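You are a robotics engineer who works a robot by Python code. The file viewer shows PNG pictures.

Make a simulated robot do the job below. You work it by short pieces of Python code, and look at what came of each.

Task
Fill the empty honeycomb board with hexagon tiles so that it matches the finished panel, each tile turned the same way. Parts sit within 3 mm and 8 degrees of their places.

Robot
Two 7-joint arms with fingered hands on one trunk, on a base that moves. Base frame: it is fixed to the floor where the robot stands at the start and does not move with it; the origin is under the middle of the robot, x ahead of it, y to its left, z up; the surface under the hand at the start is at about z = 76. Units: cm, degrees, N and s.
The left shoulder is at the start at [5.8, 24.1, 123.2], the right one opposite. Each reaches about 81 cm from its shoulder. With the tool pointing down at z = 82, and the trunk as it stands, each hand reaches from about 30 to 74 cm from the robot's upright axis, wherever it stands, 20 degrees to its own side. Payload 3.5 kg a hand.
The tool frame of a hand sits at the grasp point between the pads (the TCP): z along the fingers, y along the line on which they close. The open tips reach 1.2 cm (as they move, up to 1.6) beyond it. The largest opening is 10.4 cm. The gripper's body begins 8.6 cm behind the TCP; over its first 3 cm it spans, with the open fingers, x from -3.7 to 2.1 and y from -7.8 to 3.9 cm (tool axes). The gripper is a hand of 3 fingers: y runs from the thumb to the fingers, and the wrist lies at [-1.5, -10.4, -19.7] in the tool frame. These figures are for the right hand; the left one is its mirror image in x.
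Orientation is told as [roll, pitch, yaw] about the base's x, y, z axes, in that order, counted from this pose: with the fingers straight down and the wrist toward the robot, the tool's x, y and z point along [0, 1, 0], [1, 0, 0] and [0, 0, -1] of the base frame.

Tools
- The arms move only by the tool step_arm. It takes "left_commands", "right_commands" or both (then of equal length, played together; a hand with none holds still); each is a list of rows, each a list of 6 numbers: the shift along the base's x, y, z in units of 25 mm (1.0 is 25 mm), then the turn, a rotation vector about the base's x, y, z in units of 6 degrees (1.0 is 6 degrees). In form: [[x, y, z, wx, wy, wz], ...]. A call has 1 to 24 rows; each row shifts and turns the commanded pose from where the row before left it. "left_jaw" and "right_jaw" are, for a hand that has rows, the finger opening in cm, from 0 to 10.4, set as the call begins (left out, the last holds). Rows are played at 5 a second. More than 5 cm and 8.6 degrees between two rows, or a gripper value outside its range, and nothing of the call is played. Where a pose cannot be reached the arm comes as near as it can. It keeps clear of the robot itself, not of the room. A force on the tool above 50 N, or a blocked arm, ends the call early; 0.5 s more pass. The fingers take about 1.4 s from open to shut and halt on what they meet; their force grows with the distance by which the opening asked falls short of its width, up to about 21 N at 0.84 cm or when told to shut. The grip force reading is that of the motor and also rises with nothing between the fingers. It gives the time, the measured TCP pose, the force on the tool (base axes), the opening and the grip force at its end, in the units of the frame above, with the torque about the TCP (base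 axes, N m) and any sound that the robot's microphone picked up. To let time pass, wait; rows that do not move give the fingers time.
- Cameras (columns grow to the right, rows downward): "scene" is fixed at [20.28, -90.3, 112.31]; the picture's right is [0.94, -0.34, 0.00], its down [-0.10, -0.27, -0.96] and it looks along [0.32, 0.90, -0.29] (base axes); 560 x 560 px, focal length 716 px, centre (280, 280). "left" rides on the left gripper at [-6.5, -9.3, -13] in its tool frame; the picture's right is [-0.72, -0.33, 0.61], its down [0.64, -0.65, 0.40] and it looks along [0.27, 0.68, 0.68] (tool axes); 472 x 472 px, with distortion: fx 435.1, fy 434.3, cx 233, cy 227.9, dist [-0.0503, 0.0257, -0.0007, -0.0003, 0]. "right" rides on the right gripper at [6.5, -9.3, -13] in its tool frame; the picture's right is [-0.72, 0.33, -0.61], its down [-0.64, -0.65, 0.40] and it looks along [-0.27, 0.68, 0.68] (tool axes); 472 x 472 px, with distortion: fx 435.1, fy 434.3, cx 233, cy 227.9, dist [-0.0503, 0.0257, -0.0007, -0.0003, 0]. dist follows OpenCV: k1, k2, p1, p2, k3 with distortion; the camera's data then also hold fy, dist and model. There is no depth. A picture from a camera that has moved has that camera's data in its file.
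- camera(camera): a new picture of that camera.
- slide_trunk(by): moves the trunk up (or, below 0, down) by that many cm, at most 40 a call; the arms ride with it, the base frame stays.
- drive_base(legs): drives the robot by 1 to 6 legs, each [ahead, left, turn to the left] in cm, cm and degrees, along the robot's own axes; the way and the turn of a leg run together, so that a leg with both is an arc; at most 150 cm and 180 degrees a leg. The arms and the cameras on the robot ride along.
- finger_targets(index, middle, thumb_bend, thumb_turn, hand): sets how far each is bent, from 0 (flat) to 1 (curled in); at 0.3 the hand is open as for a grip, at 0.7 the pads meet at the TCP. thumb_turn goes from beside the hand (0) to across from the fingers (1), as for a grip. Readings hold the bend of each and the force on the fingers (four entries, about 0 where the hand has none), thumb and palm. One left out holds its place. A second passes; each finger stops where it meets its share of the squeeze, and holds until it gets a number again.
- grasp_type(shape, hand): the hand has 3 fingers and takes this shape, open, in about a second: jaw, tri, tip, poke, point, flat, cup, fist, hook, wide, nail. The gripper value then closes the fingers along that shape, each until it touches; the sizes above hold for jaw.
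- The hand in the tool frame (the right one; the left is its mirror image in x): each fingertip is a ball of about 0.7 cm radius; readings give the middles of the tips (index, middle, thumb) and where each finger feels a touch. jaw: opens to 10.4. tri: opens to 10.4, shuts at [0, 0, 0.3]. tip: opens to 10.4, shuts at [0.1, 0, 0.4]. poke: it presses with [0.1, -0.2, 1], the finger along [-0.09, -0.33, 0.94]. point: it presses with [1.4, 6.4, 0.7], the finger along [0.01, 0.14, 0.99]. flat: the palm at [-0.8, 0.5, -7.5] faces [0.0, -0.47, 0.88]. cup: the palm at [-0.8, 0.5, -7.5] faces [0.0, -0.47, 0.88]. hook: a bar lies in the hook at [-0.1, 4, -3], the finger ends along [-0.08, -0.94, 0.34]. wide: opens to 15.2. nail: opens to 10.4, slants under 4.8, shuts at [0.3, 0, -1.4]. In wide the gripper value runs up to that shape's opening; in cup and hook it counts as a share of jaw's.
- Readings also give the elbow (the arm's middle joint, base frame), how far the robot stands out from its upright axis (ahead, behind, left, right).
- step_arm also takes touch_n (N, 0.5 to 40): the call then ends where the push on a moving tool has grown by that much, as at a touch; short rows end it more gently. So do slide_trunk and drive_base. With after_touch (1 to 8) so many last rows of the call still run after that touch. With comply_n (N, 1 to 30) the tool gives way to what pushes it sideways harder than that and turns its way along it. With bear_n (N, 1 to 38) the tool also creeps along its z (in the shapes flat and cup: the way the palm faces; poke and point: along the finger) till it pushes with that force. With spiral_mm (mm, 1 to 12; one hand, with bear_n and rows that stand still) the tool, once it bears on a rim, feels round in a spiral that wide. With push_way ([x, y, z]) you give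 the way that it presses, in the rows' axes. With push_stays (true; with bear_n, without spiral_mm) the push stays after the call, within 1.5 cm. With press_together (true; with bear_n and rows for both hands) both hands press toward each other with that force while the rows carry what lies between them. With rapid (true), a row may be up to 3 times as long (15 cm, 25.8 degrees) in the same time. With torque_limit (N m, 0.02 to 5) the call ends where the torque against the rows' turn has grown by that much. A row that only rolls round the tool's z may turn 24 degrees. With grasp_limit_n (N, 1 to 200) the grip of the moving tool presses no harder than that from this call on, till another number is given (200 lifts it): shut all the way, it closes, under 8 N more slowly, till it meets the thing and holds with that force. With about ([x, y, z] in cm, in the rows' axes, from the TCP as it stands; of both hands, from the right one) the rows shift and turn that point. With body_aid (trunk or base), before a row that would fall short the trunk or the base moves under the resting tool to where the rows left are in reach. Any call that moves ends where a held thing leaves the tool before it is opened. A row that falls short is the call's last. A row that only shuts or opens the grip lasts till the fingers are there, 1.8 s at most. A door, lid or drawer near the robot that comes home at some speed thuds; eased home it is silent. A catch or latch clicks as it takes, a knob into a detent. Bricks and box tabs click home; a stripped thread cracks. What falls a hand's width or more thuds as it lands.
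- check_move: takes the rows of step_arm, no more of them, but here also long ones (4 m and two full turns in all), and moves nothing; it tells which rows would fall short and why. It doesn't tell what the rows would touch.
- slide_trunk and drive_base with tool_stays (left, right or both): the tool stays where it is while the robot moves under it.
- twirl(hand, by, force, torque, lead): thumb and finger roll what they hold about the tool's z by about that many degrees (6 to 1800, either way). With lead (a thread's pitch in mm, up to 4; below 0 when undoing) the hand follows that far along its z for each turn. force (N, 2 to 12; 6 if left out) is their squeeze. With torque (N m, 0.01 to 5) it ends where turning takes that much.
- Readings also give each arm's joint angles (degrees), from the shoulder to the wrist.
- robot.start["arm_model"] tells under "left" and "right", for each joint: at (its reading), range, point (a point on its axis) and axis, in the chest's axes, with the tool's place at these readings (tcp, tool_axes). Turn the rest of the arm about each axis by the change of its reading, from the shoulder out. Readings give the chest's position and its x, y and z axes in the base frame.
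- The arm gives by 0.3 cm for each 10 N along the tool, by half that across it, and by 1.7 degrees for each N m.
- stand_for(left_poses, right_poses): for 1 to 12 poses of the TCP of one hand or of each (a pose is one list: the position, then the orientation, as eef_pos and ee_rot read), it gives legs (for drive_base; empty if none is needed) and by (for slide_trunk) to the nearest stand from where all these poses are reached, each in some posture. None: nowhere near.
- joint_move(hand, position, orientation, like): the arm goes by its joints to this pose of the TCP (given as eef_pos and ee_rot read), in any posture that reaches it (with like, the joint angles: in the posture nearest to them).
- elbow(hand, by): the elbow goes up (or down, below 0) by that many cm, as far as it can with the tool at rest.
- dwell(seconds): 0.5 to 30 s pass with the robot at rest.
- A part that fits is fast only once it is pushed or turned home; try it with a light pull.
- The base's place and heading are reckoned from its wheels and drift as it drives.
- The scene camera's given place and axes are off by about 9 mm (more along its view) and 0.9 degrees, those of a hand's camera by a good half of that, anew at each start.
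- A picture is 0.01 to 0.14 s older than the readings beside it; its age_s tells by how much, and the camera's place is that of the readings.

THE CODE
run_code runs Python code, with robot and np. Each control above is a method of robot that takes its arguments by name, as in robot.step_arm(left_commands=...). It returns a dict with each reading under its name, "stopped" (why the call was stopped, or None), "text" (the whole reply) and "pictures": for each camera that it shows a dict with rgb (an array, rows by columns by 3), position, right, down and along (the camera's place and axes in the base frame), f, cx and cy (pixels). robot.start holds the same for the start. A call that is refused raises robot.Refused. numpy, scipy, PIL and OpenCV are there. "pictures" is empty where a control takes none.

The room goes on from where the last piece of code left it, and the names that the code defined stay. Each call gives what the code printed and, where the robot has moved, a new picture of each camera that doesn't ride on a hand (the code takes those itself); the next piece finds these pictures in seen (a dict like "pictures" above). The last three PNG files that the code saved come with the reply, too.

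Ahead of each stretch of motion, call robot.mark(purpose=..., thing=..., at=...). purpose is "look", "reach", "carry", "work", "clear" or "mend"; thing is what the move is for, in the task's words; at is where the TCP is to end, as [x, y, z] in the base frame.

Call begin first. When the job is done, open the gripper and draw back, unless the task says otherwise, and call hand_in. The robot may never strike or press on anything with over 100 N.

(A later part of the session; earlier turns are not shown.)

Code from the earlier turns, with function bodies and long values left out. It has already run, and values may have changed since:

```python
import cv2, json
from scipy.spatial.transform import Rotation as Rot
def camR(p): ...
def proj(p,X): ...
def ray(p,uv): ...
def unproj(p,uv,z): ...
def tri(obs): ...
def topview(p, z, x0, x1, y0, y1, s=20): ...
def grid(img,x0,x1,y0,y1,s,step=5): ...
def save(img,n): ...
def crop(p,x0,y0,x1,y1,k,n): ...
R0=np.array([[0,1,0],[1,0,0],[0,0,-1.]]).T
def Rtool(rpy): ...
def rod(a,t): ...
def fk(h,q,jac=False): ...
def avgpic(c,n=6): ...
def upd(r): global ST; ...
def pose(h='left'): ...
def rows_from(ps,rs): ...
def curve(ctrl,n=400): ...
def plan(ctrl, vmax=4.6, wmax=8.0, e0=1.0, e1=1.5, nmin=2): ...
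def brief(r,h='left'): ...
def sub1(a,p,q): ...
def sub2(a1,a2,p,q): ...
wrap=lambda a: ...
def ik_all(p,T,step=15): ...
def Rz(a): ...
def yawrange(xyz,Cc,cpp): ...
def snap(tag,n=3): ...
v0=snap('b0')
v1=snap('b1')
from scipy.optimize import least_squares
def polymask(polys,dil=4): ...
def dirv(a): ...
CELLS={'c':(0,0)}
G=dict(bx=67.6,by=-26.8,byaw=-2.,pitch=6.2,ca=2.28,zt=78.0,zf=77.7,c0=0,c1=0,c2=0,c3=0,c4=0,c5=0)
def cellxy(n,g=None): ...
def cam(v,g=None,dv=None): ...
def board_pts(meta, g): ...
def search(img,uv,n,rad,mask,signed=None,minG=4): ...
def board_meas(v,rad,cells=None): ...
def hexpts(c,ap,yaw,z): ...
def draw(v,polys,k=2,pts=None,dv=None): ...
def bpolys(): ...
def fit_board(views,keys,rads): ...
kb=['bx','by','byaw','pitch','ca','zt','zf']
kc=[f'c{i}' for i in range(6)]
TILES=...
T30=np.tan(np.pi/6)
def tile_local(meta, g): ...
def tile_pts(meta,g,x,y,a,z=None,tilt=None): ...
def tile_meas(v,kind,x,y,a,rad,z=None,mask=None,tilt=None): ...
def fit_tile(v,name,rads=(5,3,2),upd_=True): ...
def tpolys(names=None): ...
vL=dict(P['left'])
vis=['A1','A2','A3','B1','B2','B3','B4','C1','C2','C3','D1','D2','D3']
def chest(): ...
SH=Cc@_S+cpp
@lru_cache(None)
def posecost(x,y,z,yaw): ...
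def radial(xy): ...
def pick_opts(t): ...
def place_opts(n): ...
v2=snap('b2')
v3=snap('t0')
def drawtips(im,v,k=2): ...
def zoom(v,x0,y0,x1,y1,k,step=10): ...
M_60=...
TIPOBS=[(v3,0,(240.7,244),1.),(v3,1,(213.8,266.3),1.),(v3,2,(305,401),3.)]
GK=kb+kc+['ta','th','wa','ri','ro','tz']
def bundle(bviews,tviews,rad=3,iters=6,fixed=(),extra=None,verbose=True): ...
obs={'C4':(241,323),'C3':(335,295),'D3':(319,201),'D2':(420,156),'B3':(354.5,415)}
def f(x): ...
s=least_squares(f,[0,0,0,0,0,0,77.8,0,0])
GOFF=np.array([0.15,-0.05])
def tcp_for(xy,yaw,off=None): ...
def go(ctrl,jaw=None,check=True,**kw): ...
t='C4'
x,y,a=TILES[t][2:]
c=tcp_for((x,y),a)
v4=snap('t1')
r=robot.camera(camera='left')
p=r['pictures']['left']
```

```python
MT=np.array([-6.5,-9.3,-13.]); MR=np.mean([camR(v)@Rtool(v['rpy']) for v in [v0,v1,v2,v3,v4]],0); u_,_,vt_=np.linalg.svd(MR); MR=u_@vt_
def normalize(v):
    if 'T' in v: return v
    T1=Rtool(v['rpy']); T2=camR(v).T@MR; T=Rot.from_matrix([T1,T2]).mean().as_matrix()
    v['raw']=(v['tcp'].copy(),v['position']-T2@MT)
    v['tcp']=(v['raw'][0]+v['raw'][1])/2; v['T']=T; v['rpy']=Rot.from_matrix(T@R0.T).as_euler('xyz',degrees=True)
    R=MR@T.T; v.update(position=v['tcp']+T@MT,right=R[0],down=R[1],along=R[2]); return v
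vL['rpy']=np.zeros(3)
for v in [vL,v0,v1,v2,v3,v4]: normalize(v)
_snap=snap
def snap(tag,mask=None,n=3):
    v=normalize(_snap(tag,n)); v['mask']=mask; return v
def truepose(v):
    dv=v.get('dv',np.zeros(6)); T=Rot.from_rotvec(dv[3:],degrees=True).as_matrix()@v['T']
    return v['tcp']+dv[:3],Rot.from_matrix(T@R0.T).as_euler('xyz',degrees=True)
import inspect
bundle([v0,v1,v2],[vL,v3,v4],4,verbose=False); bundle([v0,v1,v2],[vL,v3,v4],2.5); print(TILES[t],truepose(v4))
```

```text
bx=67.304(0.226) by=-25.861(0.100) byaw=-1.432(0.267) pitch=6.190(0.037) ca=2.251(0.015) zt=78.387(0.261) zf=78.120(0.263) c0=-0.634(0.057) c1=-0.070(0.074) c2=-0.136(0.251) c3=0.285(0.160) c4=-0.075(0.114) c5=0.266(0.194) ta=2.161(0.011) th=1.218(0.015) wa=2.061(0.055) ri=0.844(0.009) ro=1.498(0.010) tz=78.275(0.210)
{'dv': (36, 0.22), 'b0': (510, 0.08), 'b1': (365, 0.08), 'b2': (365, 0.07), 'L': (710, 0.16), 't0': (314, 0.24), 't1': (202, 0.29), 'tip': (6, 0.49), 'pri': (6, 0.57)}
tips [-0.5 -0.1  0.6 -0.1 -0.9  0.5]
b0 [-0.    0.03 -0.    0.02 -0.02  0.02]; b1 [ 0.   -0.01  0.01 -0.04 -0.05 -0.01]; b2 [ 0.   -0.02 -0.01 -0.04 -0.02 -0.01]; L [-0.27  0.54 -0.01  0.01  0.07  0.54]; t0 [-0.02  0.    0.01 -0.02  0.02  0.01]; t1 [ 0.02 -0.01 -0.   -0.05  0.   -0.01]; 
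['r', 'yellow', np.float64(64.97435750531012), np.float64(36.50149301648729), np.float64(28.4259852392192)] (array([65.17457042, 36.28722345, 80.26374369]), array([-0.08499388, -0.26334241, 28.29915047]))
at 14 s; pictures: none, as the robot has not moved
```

```python
def mk(dlist): return [[float(d[0]/2.5),float(d[1]/2.5),float(d[2]/2.5)]+[float(x/6) for x in (d[3:] if len(d)>3 else (0,0,0))] for d in dlist]
tp,to=truepose(v4); x,y,a=TILES[t][2:]; c=tcp_for((x,y),a); d=c-tp[:2]; print(d)
dl=[[d[0],d[1],-.5,-to[0],-to[1],a-to[2]],[0,0,-.5],[0,0,-.4]]+[[0,0,-.12]]*12
r=upd(robot.step_arm(left_commands=mk(dl),touch_n=2.5)); print(r['text'])
v5=snap('t2',M_60); v5['tiles']=['C4','C3','D3','D4']
print(v5['raw'])
save(drawtips(draw(v5,tpolys()),v5),'a.png')
```

```text
[-0.08483781  0.10615581]
t: 17.6
left_eef_pos: [65.15, 36.27, 77.87]
left_ee_rot: [0.2, 0.0, 28.3]
left_force: [-0.1, 0.2, -0.8]
left_moment: [0.05, 0.0, 0.02]
left_grip_width: 6.05
left_grip_force: 0.0
left_shape: jaw
left_bend: [0.47, 0.47, 0.47, 1.0]
left_finger forces: [0.3, 0.2, 0.1, 0.0, 0.0, 0.0]
left_fingertips: [[-0.57, 3.7, 0.39], [1.05, 3.67, 0.39], [-0.01, -3.81, 0.34]]
left_joint angles: [79.4, 128.9, -123.4, 99.0, 29.1, -20.4, 96.2]
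left_elbow: [36.93, 31.1, 118.75]
right_eef_pos: [2.11, -47.38, 63.05]
right_ee_rot: [0.0, 35.1, -23.0]
right_force: [0.4, 0.0, -0.2]
right_moment: [-0.02, 0.0, 0.03]
right_grip_width: 10.41
right_grip_force: 0.0
right_shape: jaw
right_bend: [0.3, 0.3, 0.3, 0.97]
right_finger forces: [0.0, 0.0, 0.0, 0.1, 0.1, 0.0]
right_fingertips: [[0.5, 5.78, 0.29], [-1.16, 5.88, 0.4], [-0.01, -5.94, 0.17]]
right_joint angles: [9.0, 69.1, -57.1, 121.1, 32.8, -58.6, 39.3]
right_elbow: [-18.2, -54.48, 101.21]
left joints allow a turn about the tool's z of: [90.0, -140.0]
trunk travel left (down, up): [-23.9, 51.5]
robot x, y, heading: [9.58, -10.31, -43.0]
stands out: [28.7, 24.0, 79.1, 58.6]
chest position: [14.16, -14.68, 114.57]
chest axes: [[0.7197, -0.6703, -0.181], [0.6815, 0.7318, 0.0001], [0.1324, -0.1234, 0.9835]]
stopped in row 14 (left hand): the force on the tool changed by as much as was asked; the commanded pose now lies on the row's line, as far along as the tool got
(array([65.15, 36.27, 77.87]), array([65.05978632, 36.39275182, 77.82901805]))
at 18 s; pictures: scene, a.png
```

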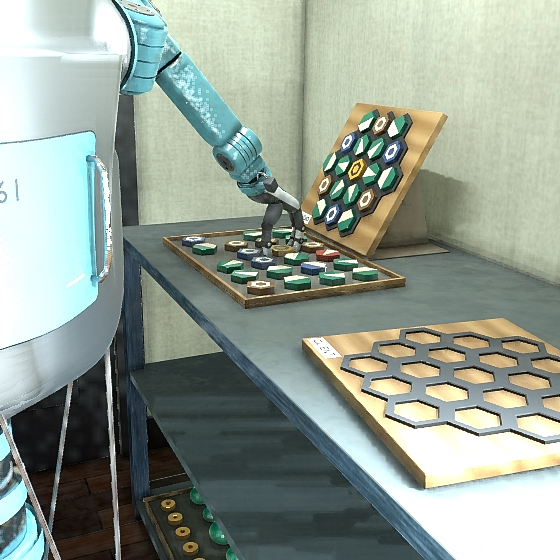

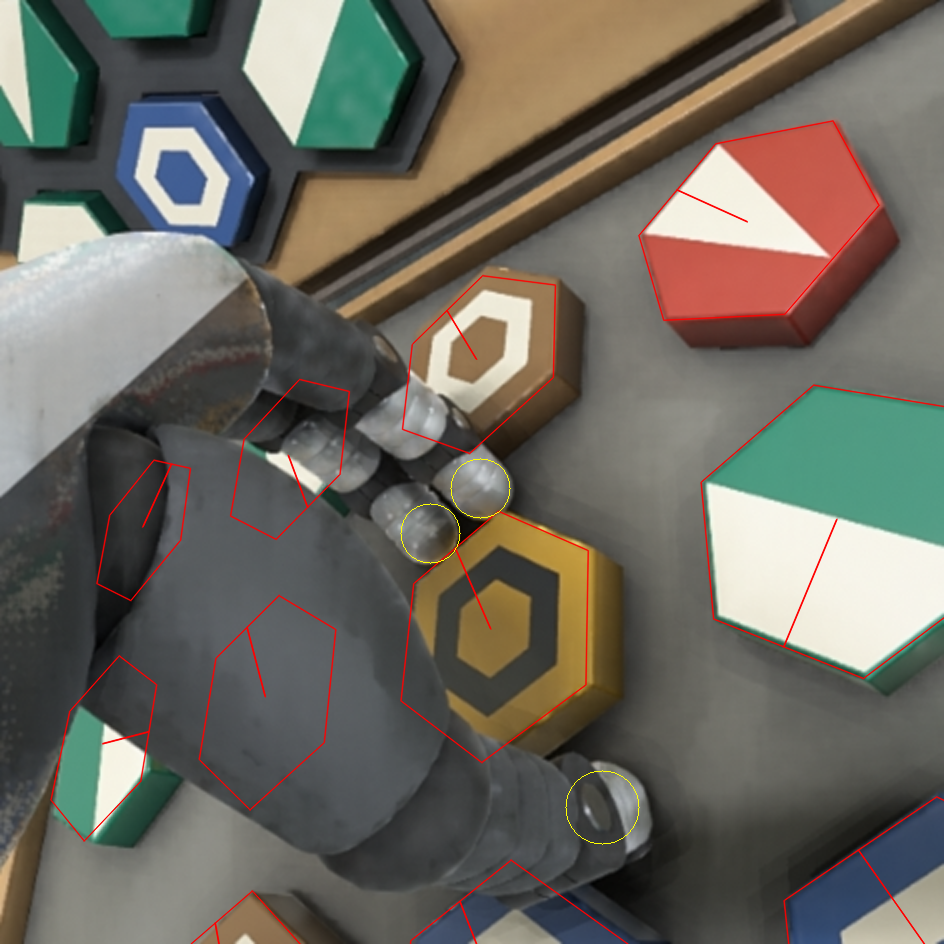

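```python
for v in (v3,v4): v['tiles']=[n for n in v['tiles'] if n!='D4']
v5['tiles']=['C4','C3','D3']
EXTRA=[(['tz','th'],lambda X:np.array([(X['tz']-X['th']-76.74)/.06]),False,'touch')]
TV=[vL,v3,v4,v5]; BV=[v0,v1,v2]
bundle(BV,TV,4,verbose=False,extra=EXTRA); bundle(BV,TV,2.5,extra=EXTRA); print(TILES[t],truepose(v5))
print(fit_tile(v5,'D4',(8,4,2)))
r=upd(robot.step_arm(left_commands=mk([[0,0,.25]])))
r=upd(robot.step_arm(left_commands=mk([[0,0,0]]),left_jaw=0,grasp_limit_n=8)); brief(r); print(r['left_fingertips'],r['left_finger forces'],r['left_bend'])
v6=snap('g0',M_60)
save(drawtips(draw(v6,tpolys()),v6),'a.png')
```

```text
bx=67.480(0.173) by=-25.918(0.092) byaw=-1.500(0.257) pitch=6.194(0.037) ca=2.252(0.015) zt=78.157(0.190) zf=77.890(0.193) c0=-0.637(0.055) c1=-0.027(0.067) c2=0.140(0.133) c3=0.250(0.152) c4=-0.117(0.110) c5=0.223(0.188) ta=2.166(0.009) th=1.231(0.014) wa=2.041(0.046) ri=0.851(0.008) ro=1.500(0.008) tz=77.994(0.058)
{'dv': (42, 0.3), 'b0': (510, 0.08), 'b1': (365, 0.08), 'b2': (365, 0.08), 'L': (711, 0.16), 't0': (291, 0.26), 't1': (140, 0.3), 't2': (132, 0.29), 'tip': (6, 0.52), 'pri': (6, 0.52), 'touch': (1, 0.37)}
tips [-0.6 -0.4  0.3 -0.2 -0.7  1. ]
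b0 [-0.01  0.04 -0.    0.03 -0.02  0.03]; b1 [ 0.   -0.01  0.01 -0.04 -0.06 -0.01]; b2 [ 0.   -0.02 -0.01 -0.04 -0.03 -0.01]; L [-0.4   0.63 -0.    0.01  0.05  0.52]; t0 [-0.01 -0.02  0.   -0.03  0.03 -0.02]; t1 [ 0.03 -0.02 -0.02 -0.03  0.02 -0.02]; t2 [-0.01  0.03  0.01 -0.05 -0.    0.03]; 
['r', 'yellow', np.float64(65.1132198451945), np.float64(36.68598256190316), np.float64(28.52387303992497)] (array([65.09261887, 36.36551117, 77.85640754]), array([ 0.22978145,  0.05289423, 28.32515168]))
(np.float64(72.02341550582807), np.float64(37.51002175142957), np.float64(25.743404342930333), 61, np.float64(0.2110673759617955))
t 19.8 stop None pos [65.01, 36.43, 78.1] rot [0.2, 0.0, 28.3] F [0.7, 0.2, 1.0] w 3.9 gf 8.1 elb [36.82, 30.83, 119.08] q [78.7, 129.1, -122.9, 99.3, 29.5, -20.2, 96.1]
[[-0.6, 2.5, 0.37], [1.09, 2.65, 0.36], [-0.07, -2.91, 0.32]] [5.3, 2.1, 0.0, 0.0, 7.3, 0.0] [0.56, 0.56, 0.54, 1.0]
at 20 s; pictures: scene, a.png
```

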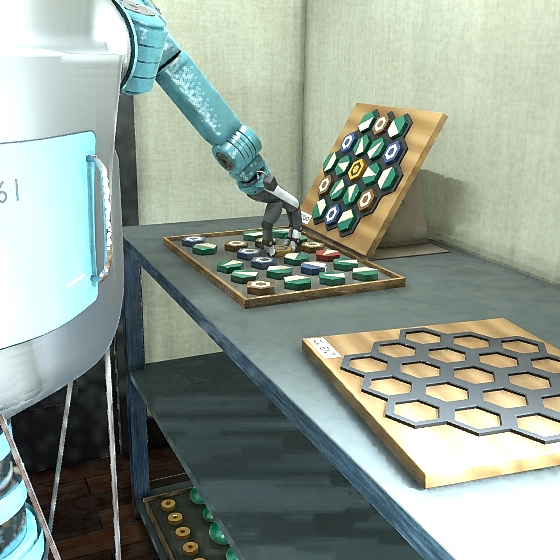

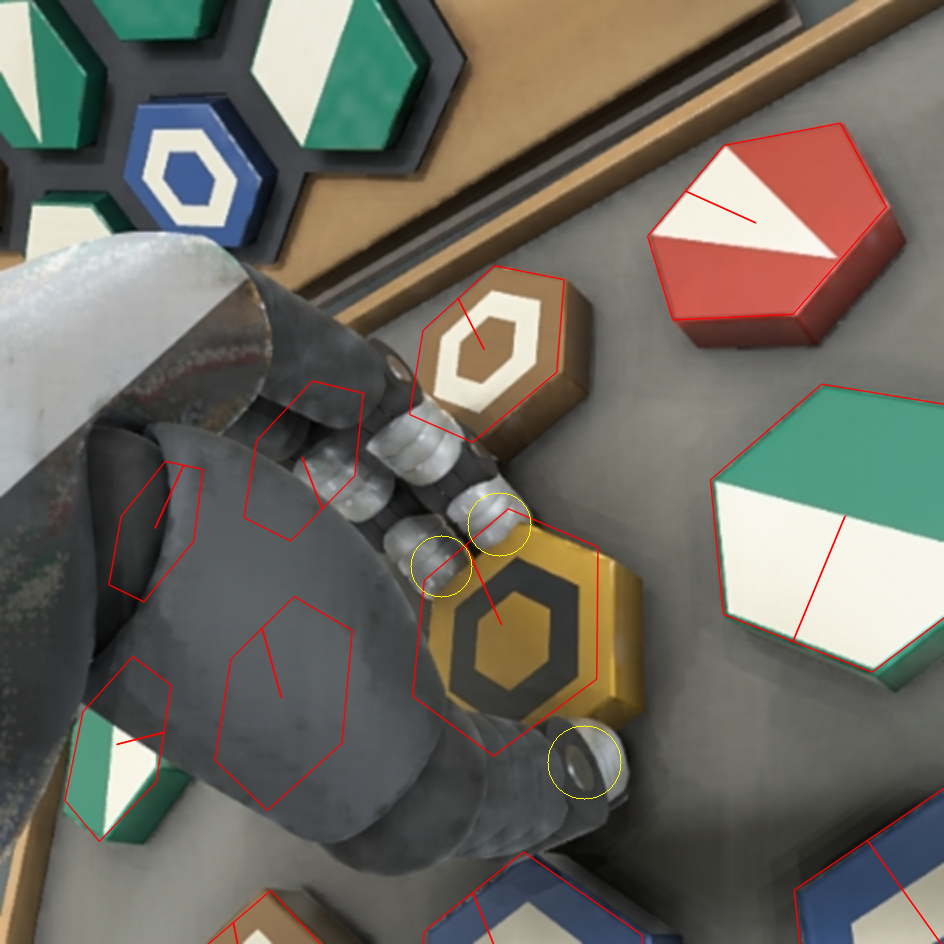

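```python
M_H=polymask([[(0,268),(100,238),(200,228),(250,262),(370,335),(410,375),(420,405),(462,435),(498,460),(502,480),(532,510),(525,528),(495,548),(470,555),(468,575),(432,603),(425,620),(452,708),(520,722),(585,714),(615,730),(632,790),(605,825),(545,852),(440,858),(380,875),(320,855),(80,710),(0,870)]],3)
def fit_held(v,kind,a0,h0=None,rads=(8,5,3,2),sz=.05,st=2.):
    # pose of the held tile in the tool frame: x, y, z(top), turn from a0, tilts
    tp,to=truepose(v); T=Rtool(to); p=cam(v,dv=v.get('dv'))
    h=np.array([.1,-.2,HZ,0,0,0] if h0 is None else h0,float)
    def w(h):
        X=tp+T@h[:3]; tl=np.array([to[0],to[1],0.]); tl=Rz(0)@tl+Rz(to[2])@[h[4],h[5],0]
        return X[0],X[1],to[2]+a0+h[3],X[2],tl
    for rad in rads:
        x,y,a,z,tl=w(h); m=tile_meas(v,kind,x,y,a,rad,z,tilt=tl)
        def f(h):
            x,y,a,z,tl=w(h); return np.r_[((proj(p,tile_pts(m[0],G,x,y,a,z,tl))-m[1])*m[2]).sum(1),(h[2]-HZ)/sz*.5,h[4:]/st*.5]
        s=least_squares(f,h,loss='soft_l1',f_scale=max(.4,rad/5)); h=s.x
    x,y,a,z,tl=w(h); mm=np.array([(0,e,-1) for e in range(0,360,60)],float)
    v['held']=dict(h=h,poly=[tile_pts(mm,G,x,y,a,z,tl),tile_pts(mm+[1,0,0],G,x,y,a,z,tl)],pts=m[1],n=len(m[1]),med=np.median(np.abs(s.fun)),w=(x,y,a,z,tl))
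    return h
v6['mask']=M_H; v6['tiles']=['C3','D3','D4']; TV.append(v6)
bundle(BV,TV,2.5,extra=EXTRA,verbose=False)
HZ=truepose(v6)[0][2]-G['tz']; print('HZ',HZ)
for sz in(.03,1): print(fit_held(v6,'r',0,sz=sz).round(2),v6['held']['n'],v6['held']['med'])
fit_held(v6,'r',0)
im=draw(v6,v6['held']['poly'],k=5,pts=v6['held']['pts'],dv=v6['dv']); save(im[1050:2050,850:1850],'a.png')
```

```text
HZ 0.09037473648206173
[ 0.11 -0.17  0.07  1.3   0.99  0.64] 48 0.26293055414381933
[ 0.09 -0.2   0.03  1.31  0.81  0.84] 48 0.2522212061529534
at 20 s; pictures: a.png
```

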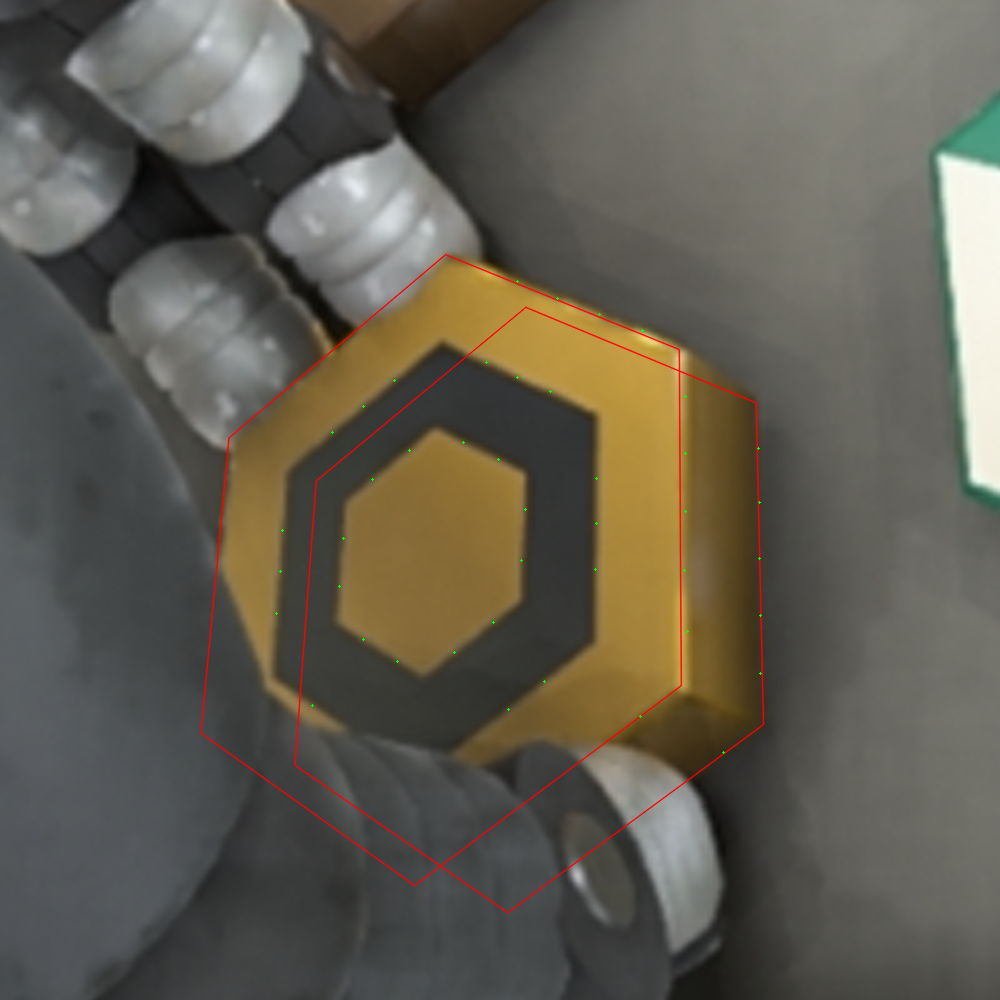

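```python
def plan(ctrl,vmax=4.7,wmax=8.2,e0=1.0,e1=1.5,nmin=2,zw=2.2):
    c=curve(ctrl,800); d=np.diff(c,axis=0)
    cost=np.maximum(np.linalg.norm(d[:,:3]*[1,1,zw],axis=1)/vmax,np.linalg.norm(d[:,3:],axis=1)/wmax)+1e-9
    S=np.r_[0,np.cumsum(cost)]; L=S[-1]
    for n in range(nmin,80):
        k=np.arange(n)+.5
        v=np.minimum(1,np.minimum(k/max(e0*1.5,1e-3),(n-k)/max(e1*1.5,1e-3)))
        if v.sum()>=L: break
    s=np.r_[0,np.cumsum(v)]/v.sum()*L
    q=np.stack([np.interp(s,S,c[:,j]) for j in range(6)],1)
    return rows_from(q[:,:3],q[:,3:]),q
def arc_ctrl(p0,o0,p1,y1,up0=2.0,up1=1.0,zmid=84.,xmid=66.):
    p0=np.array(p0,float);p1=np.array(p1,float); c=[np.r_[p0,o0]]
    if up0>0: c+=[np.r_[p0+[0,0,up0*.5],o0],np.r_[p0+[0,0,up0*1.5],o0]]
    for f in(.15,.5,.85):
        m=p0+(p1-p0)*f; m[2]=zmid if f==.5 else zmid-.7
        yy=m[1]-SH[1]; m[0]=max(m[0],SH[0]+np.sqrt(max((xmid-SH[0])**2-yy*yy,0))) if abs(yy)<20 else m[0]
        c.append(np.r_[m,0,0,o0[2]+(y1-o0[2])*(f-.05)/.9])
    c+=[np.r_[p1+[0,0,up1*1.5],0,0,y1],np.r_[p1,0,0,y1]]
    return c
def runrows(rows,check=True,**kw):
    if check:
        tx=robot.check_move(left_commands=rows[:24])['text']
        if not tx.startswith('every row'): raise RuntimeError(tx)
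    for i in range(0,len(rows),24):
        r=upd(robot.step_arm(left_commands=rows[i:i+24],**kw))
        if r['stopped']: print('STOPPED',r['stopped']); break
    return r
h=v6['held']['h']; cell='c'; y2=-30+G['byaw']-h[3]; c=tcp_for(cellxy(cell),y2,h)
tp,to=truepose(v6); zs=G['zf']+G['th']+h[2]
rows,q=plan(arc_ctrl(tp,to,[*c,zs+1.3],y2)); print(len(rows)); print(q[:,[0,1,2,5]].round(1).T)
robot.mark(purpose='carry',thing='yellow hexagon tile',at=[float(c[0]),float(c[1]),float(zs)])
r=runrows(rows); brief(r); print(r['left_fingertips'],r['left_finger forces'])
v7=snap('p0',M_H); print(v7['raw'],q[-1])
print(fit_held(v7,'r',0,h).round(2))
save(draw(v7,v7['held']['poly']+bpolys()),'a.png')
```

```text
18
[[ 65.   65.   65.   65.1  65.3  65.5  65.7  65.9  66.   66.2  66.4  66.6
   66.8  67.   67.2  67.3  67.5  67.6  67.6]
 [ 36.4  36.4  35.9  32.5  28.4  24.1  19.6  15.2  10.8   6.3   1.9  -2.6
   -7.  -11.5 -15.9 -20.3 -24.3 -26.  -26.1]
 [ 78.1  78.8  80.7  82.   82.8  83.2  83.5  83.7  83.8  83.8  83.8  83.7
   83.6  83.4  83.2  82.8  82.   80.9  80.5]
 [ 28.4  28.4  28.   25.5  22.2  18.1  13.5   8.7   3.9  -1.   -5.8 -10.6
  -15.5 -20.1 -24.6 -28.5 -31.5 -32.7 -32.8]]
t 23.8 stop None pos [67.72, -26.14, 80.36] rot [-0.2, 0.0, -32.9] F [-0.6, 1.0, -0.7] w 3.94 gf 8.4 elb [60.72, 8.23, 107.0] q [76.8, 58.7, -88.2, 111.8, 34.7, -65.1, 77.3]
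[[-0.6, 2.5, 0.37], [1.09, 2.5, 0.39], [-0.07, -2.91, 0.32]] [5.3, 2.1, 0.0, 0.1, 7.6, 0.1]
(array([ 67.72, -26.14,  80.36]), array([ 67.7209408 , -25.86263655,  80.36654921])) [ 67.58182496 -26.10597236  80.473095     0.           0.
 -32.80546537]
[ 0.09 -0.25 -0.01  1.24 -1.71  0.42]
at 24 s; pictures: scene, a.png
```

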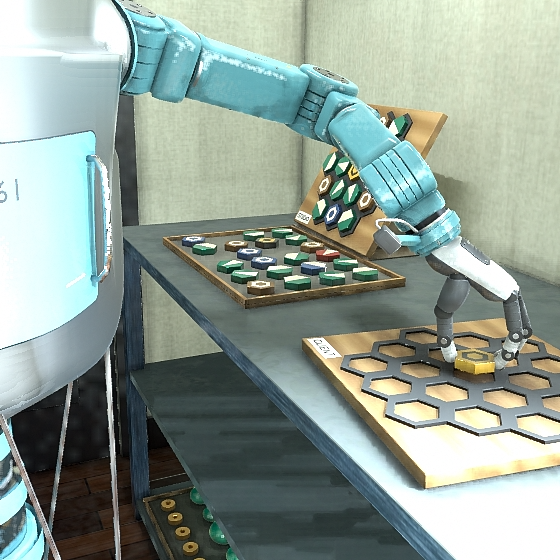

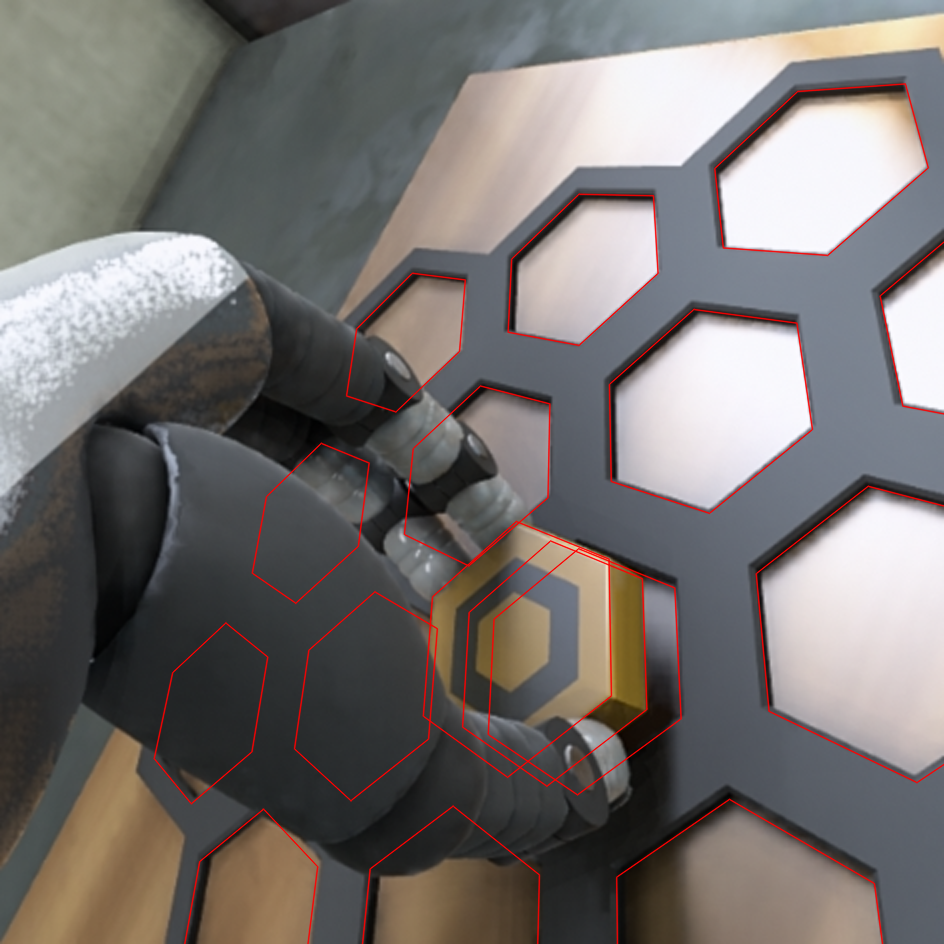

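```python
PLACED={}
def solidmask(v,polys,dil=4):
    m=np.zeros((472,472),np.uint8); p=cam(v,dv=v.get('dv'))
    for X in polys:
        uv=proj(p,X)
        if uv.min()>-1500 and uv.max()<2000: cv2.fillConvexPoly(m,cv2.convexHull(np.int32(uv.round())),1)
    return cv2.dilate(m,np.ones((2*dil+1,2*dil+1),np.uint8))>0
def placed_solids(): return [np.r_[hexpts(cellxy(n),G['ta']+.08,G['byaw'],G['zf']),hexpts(cellxy(n),G['ta']+.08,G['byaw'],G['zf']+G['th'])] for n in PLACED]
v7['mask']=M_H|solidmask(v7,[np.concatenate(v7['held']['poly'])]); BV.append(v7)
bundle(BV,TV,6,extra=EXTRA,verbose=False);bundle(BV,TV,2.5,extra=EXTRA)
m_=v7['mask']; v7['mask']=M_H
HZ=truepose(v6)[0][2]-G['tz']; print(HZ)
print(fit_held(v6,'r',0,h,rads=(2,2),sz=.02,st=.7).round(2)); print(fit_held(v7,'r',0,h,rads=(2,2),sz=.02,st=.7).round(2))
v7['mask']=m_
im=draw(v7,v7['held']['poly'][:1]+bpolys(),k=5,pts=np.r_[v7['held']['pts'],v7['bm'][1]],dv=v7['dv']); save(im[1050:2050,850:1850],'a.png')
```

```text
bx=67.662(0.109) by=-26.003(0.056) byaw=-1.536(0.162) pitch=6.239(0.016) ca=2.271(0.007) zt=77.939(0.108) zf=77.661(0.109) c0=-0.646(0.049) c1=-0.026(0.057) c2=0.169(0.124) c3=0.250(0.103) c4=-0.132(0.079) c5=0.184(0.126) ta=2.163(0.009) th=1.236(0.012) wa=2.026(0.040) ri=0.848(0.007) ro=1.498(0.008) tz=77.995(0.058)
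{'dv': (54, 0.3), 'b0': (510, 0.09), 'b1': (365, 0.08), 'b2': (365, 0.08), 'p0': (166, 0.1), 'L': (711, 0.16), 't0': (291, 0.28), 't1': (139, 0.3), 't2': (132, 0.29), 'g0': (151, 0.26), 'tip': (6, 0.49), 'pri': (6, 0.5), 'touch': (1, 0.32)}
tips [-0.5 -0.4  0.3 -0.2 -0.6  1. ]
b0 [-0.01  0.04  0.02  0.   -0.05  0.02]; b1 [ 0.01 -0.02 -0.01 -0.03 -0.06 -0.01]; b2 [ 0.01 -0.03 -0.03 -0.03 -0.02 -0.01]; p0 [-0.01  0.01  0.01  0.01 -0.04 -0.01]; L [-0.39  0.63 -0.01  0.    0.06  0.53]; t0 [-0.02 -0.02 -0.   -0.04  0.04 -0.01]; t1 [ 0.03 -0.04 -0.02 -0.03  0.02 -0.02]; t2 [-0.02  0.02  0.01 -0.05 -0.    0.04]; g0 [ 0.01  0.04  0.01 -0.03  0.02 -0.  ]; 
0.09977008143110311
[ 0.12 -0.15  0.09  1.13  0.69  0.37]
[ 0.12 -0.2   0.05  1.24 -1.36  0.08]
at 24 s; pictures: a.png
```

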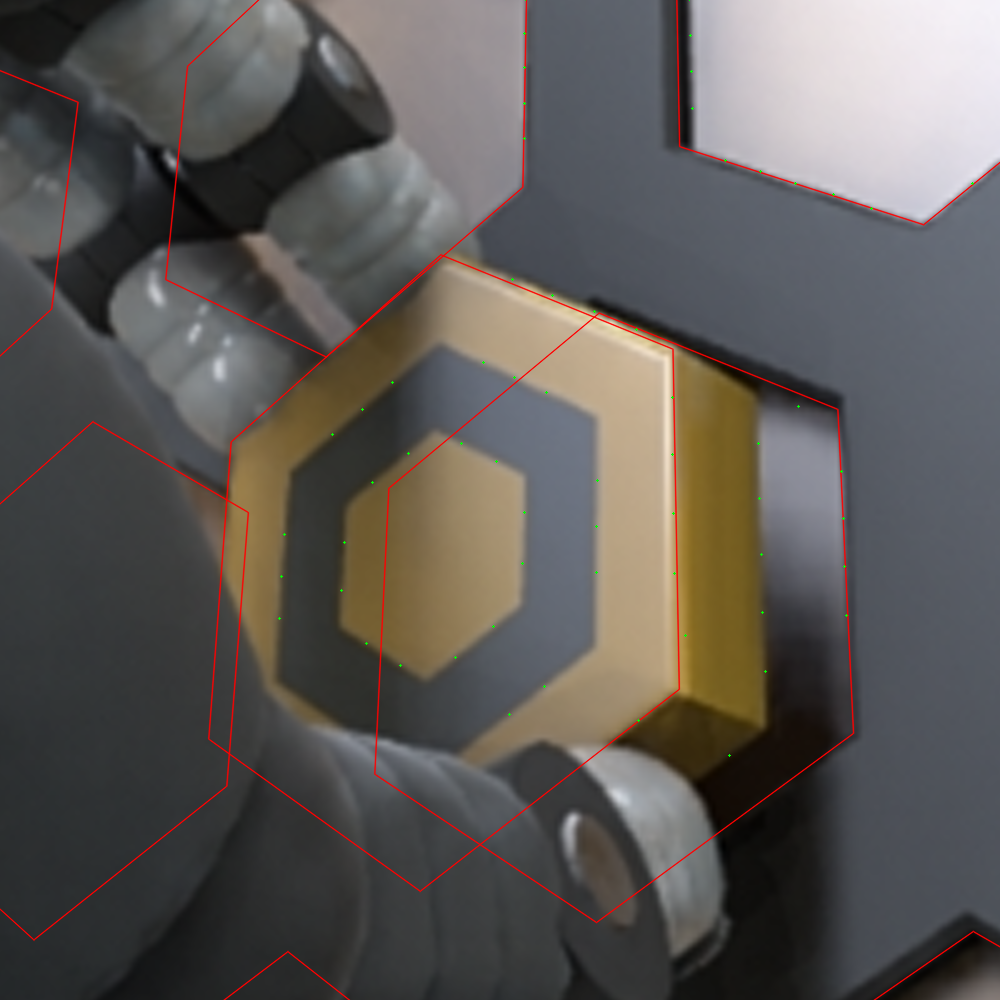

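```python
G.update(cf=G['ca'],oa=3.12); kb=['bx','by','byaw','pitch','ca','cf','oa','zt','zf']; GK=kb+kc+['ta','th','wa','ri','ro','tz']
def board_pts(meta,g):
    r,a,e,t,ty=meta.T   # ty: 0 floor edge, 1 near rim, 2 far rim, 3 outer top
    c=np.array([g['bx'],g['by']])+g['pitch']*r[:,None]*dirv(a+g['byaw'])
    ap=np.select([ty==0,ty==3],[g['cf'],g['oa']],g['ca'])
    xy=c+ap[:,None]*(dirv(e+g['byaw'])+t[:,None]*T30*dirv(e+g['byaw']+90))
    return np.c_[xy,np.where(ty>0,g['zt'],g['zf'])]
def neighbor(n,e):
    r,a=CELLS[n]; c=r*dirv(a)+dirv(e)
    for m,(r2,a2) in CELLS.items():
        if np.linalg.norm(r2*dirv(a2)-c)<.1: return m
NB={(n,e):neighbor(n,e) for n in CELLS for e in range(30,360,60)}
def board_meas(v,rad,cells=None):
    p=cam(v,dv=v.get('dv')); meta=[]
    for n in CELLS:
        r,a=CELLS[n]; c=cellxy(n)
        for e in range(30,360,60):
            nn=dirv(e+G['byaw']); d=p['position']-np.r_[c+G['ca']*nn,G['zt']]; dist=np.linalg.norm(d); fc=d[:2]@nn/dist
            for t in(-.6,-.3,0,.3,.6):
                if n not in v.get('placed',()):
                    meta.append((r,a,e,t,fc>0))
                    if -fc*.35*435/dist>3 and rad<=4: meta.append((r,a,e,t,2))
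                if NB[n,e] is None and (p['position'][:2]-c-G['oa']*nn)@nn<-2: meta.append((r,a,e,t,3))
    meta=np.array(meta,float); X=board_pts(meta,G); uv=proj(p,X)
    tg=proj(p,X+.05*np.c_[dirv(meta[:,2]+G['byaw']+90),0*X[:,0]])-uv; out=proj(p,X+.05*np.c_[dirv(meta[:,2]+G['byaw']),0*X[:,0]])-uv
    n=np.stack([-tg[:,1],tg[:,0]],1); n/=np.linalg.norm(n,axis=1)[:,None]+1e-9; n*=np.sign((n*out).sum(1))[:,None]
    n[meta[:,4]>=2]*=-1
    m,ok,b=search(v['rgb'],uv,n,rad,v['mask'],signed=-1,minG=5)
    return meta[ok],m[ok],n[ok]
bundle(BV,TV,4,extra=EXTRA,verbose=False);bundle(BV,TV,2.5,extra=EXTRA)
for v in BV:
    m=v['bm']; rr=((proj(cam(v,dv=v['dv']),board_pts(m[0],G))-m[1])*m[2]).sum(1)
    print(v['tag'],[(int((m[0][:,4]==k).sum()),round(float(np.median(rr[m[0][:,4]==k])),2)) for k in range(4) if (m[0][:,4]==k).any()])
im=draw(v7,bpolys(),k=5,pts=v7['bm'][1],dv=v7['dv']); save(im[400:1500,1200:2360],'a.png')
```

```text
bx=67.700(0.109) by=-26.023(0.056) byaw=-1.557(0.162) pitch=6.238(0.016) ca=2.323(0.007) cf=2.253(0.009) oa=3.139(0.013) zt=77.986(0.107) zf=77.643(0.108) c0=-0.646(0.049) c1=-0.024(0.057) c2=0.170(0.124) c3=0.242(0.102) c4=-0.133(0.078) c5=0.143(0.125) ta=2.162(0.009) th=1.236(0.012) wa=2.025(0.040) ri=0.848(0.007) ro=1.499(0.008) tz=77.994(0.058)
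{'dv': (54, 0.33), 'b0': (556, 0.1), 'b1': (450, 0.13), 'b2': (454, 0.14), 'p0': (255, 0.26), 'L': (711, 0.16), 't0': (291, 0.28), 't1': (139, 0.3), 't2': (132, 0.29), 'g0': (151, 0.26), 'tip': (6, 0.48), 'pri': (6, 0.45), 'touch': (1, 0.3)}
tips [-0.5 -0.4  0.4 -0.1 -0.5  1. ]
b0 [-0.01  0.04  0.02 -0.01 -0.05  0.03]; b1 [ 0.01 -0.02 -0.   -0.01 -0.07  0.  ]; b2 [ 0.01 -0.03 -0.02 -0.01 -0.04  0.  ]; p0 [-0.01  0.01  0.01 -0.02 -0.   -0.05]; L [-0.39  0.64 -0.01  0.    0.06  0.52]; t0 [-0.02 -0.02 -0.   -0.04  0.04 -0.01]; t1 [ 0.03 -0.04 -0.02 -0.03  0.02 -0.02]; t2 [-0.02  0.02  0.01 -0.05 -0.01  0.04]; g0 [ 0.01  0.04  0.02 -0.03  0.02 -0.  ]; 
b0 [(264, -0.01), (246, 0.08), (46, -0.14)]
b1 [(185, -0.03), (176, -0.01), (49, 0.34), (40, 0.02)]
b2 [(186, -0.03), (178, -0.02), (50, 0.31), (40, -0.01)]
p0 [(96, 0.01), (71, 0.09), (49, 0.71), (39, -0.04)]
at 24 s; pictures: a.png
```

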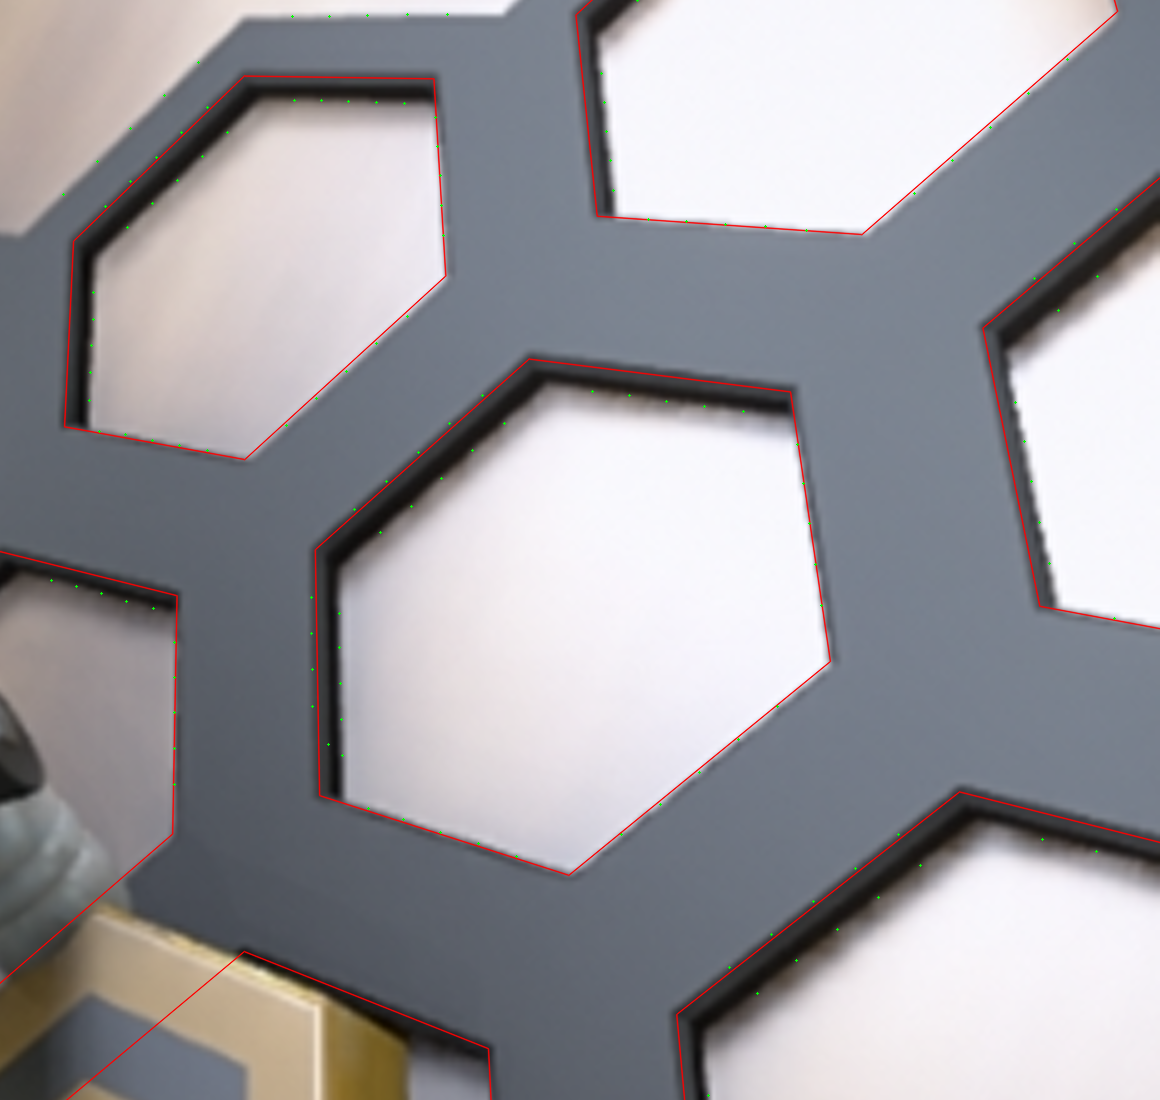

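```python
h=np.array([.12,-.16,.09,1.2,0,0])
tp,to=truepose(v7); y2=-30+G['byaw']-h[3]; c=tcp_for(cellxy(cell),y2,h); d=c-tp[:2]; print(d,tp,to,y2)
ztouch=G['zt']+1.08; dz=tp[2]-(ztouch+.45)
dl=[[d[0],d[1],-dz/2,-to[0],-to[1],y2-to[2]],[0,0,-dz/2]]+[[0,0,-.13]]*7
r=upd(robot.step_arm(left_commands=mk(dl),touch_n=2.5)); brief(r); print(r['left_fingertips'],r['left_finger forces'],r['left_moment'])
v8=snap('p1',M_H); print(v8['raw'])
print(fit_held(v8,'r',0,h,rads=(3,2),sz=.02,st=.7).round(2))
v8['mask']=M_H|solidmask(v8,[np.concatenate(v8['held']['poly'])]); BV.append(v8); bundle(BV,TV,3,extra=EXTRA,verbose=False); print(truepose(v8),G['zt'])
im=draw(v8,v8['held']['poly'][:1]+bpolys(),k=5,dv=v8['dv']); save(im[1050:2050,850:1850],'a.png')
crop(seen['scene'],420,320,540,400,8,'b.png')
```

```text
[ 0.05568722 -0.22209098] [ 67.71393237 -25.98830277  80.3719741 ] [-2.26086069e-01  1.01115495e-02 -3.28756205e+01] -32.75669099927749
t 25.7 stop stopped in row 7 (left hand): the force on the tool changed by as much as was asked; the commanded pose now lies on the row's line, as far along as the tool got pos [67.8, -26.35, 79.39] rot [0.2, 0.1, -32.8] F [-1.0, 0.1, -0.1] w 3.98 gf 7.8 elb [60.69, 7.54, 106.63] q [75.7, 57.4, -88.4, 110.2, 33.5, -64.7, 77.6]
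[[-0.6, 2.5, 0.37], [1.15, 2.48, 0.32], [-0.08, -2.88, 0.29]] [5.1, 2.3, 0.1, 0.1, 8.4, 0.0] [-0.02, -0.01, -0.02]
(array([ 67.8 , -26.35,  79.39]), array([ 67.69506018, -26.25815335,  79.34203165]))
[ 0.13 -0.18  0.08  1.92 -0.86 -0.27]
(array([ 67.74786768, -26.28960391,  79.31544359]), array([  0.22507099,   0.16990846, -32.79244331])) 78.0559499440606
at 26 s; pictures: scene, a.png, b.png
```

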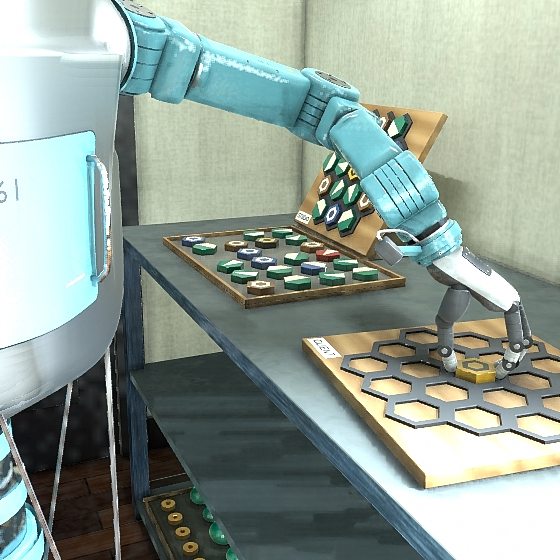

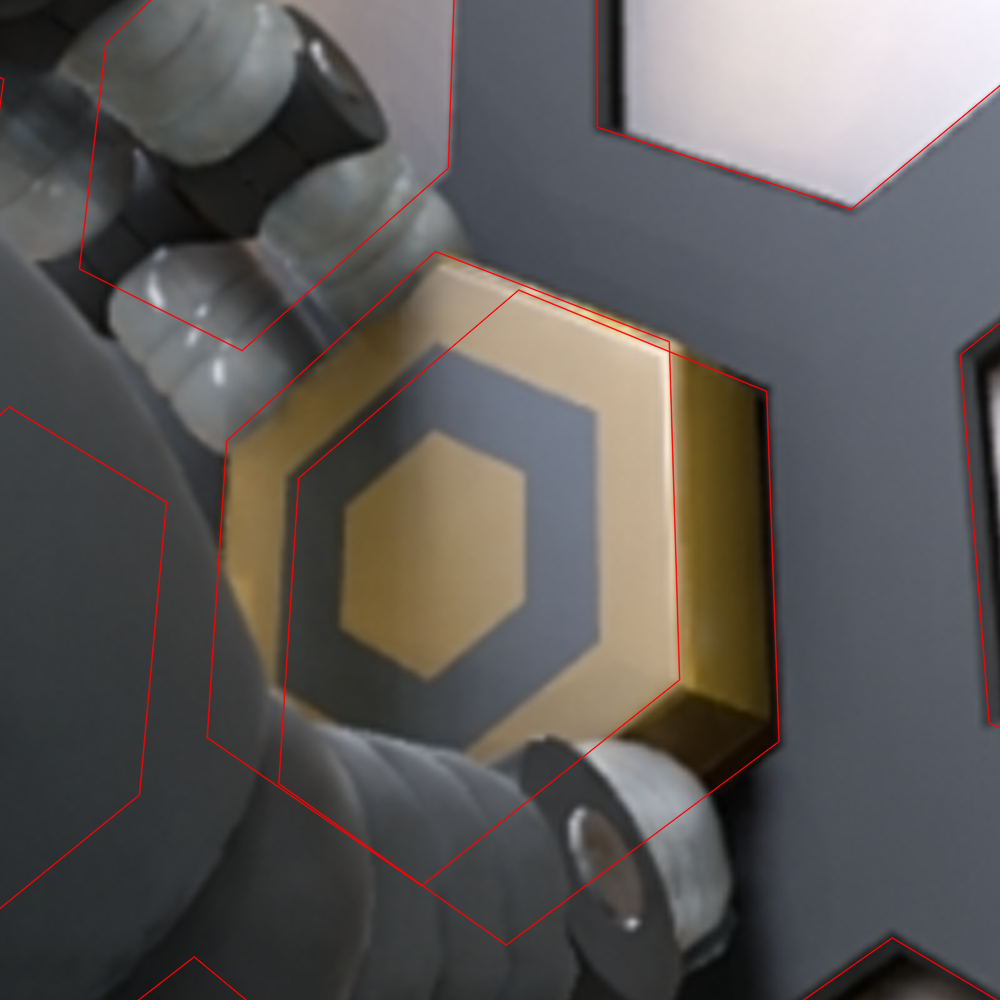

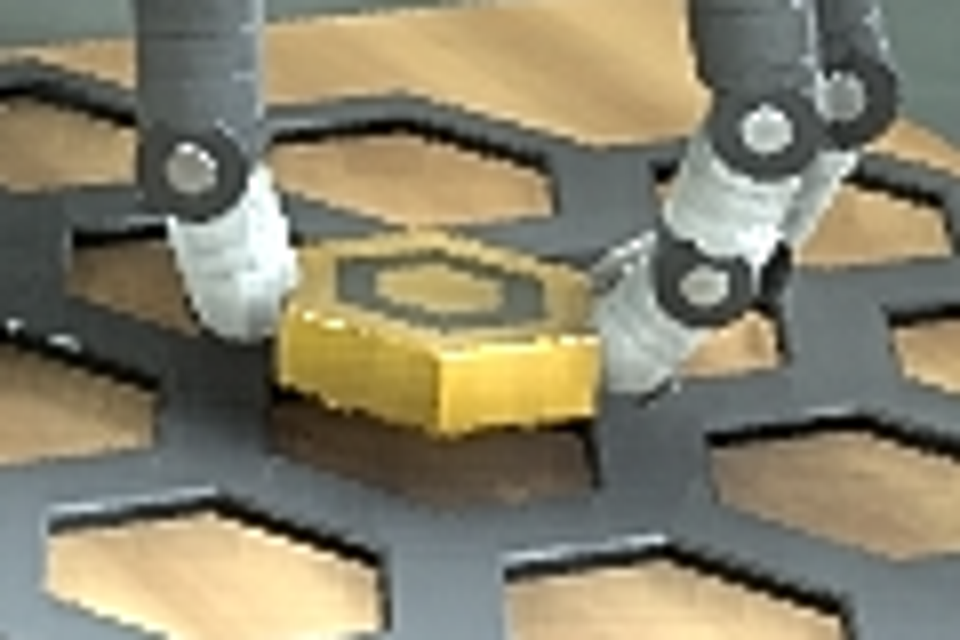

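```python
ps=avgpic('scene',5); crop(ps,430,340,530,400,10,'b.png')
save(np.hstack([zoom(v7,180,230,330,410,4,20),zoom(v8,180,230,330,410,4,20)]),'a.png')
x,y,a,z,tl=v8['held']['w']; print(v8['held']['w'],cellxy('c'),G['zt'],G['zf'],G['byaw'])
```

```text
(np.float64(67.66375057266379), np.float64(-26.097000088516836), np.float64(-30.880500961268016), np.float64(79.28820207843088), array([-0.6772419 ,  0.40933034,  0.        ])) [ 67.66039925 -26.01431041] 78.0559499440606 77.69962061971427 -1.6080600344623581
at 26 s; pictures: b.png, a.png
```

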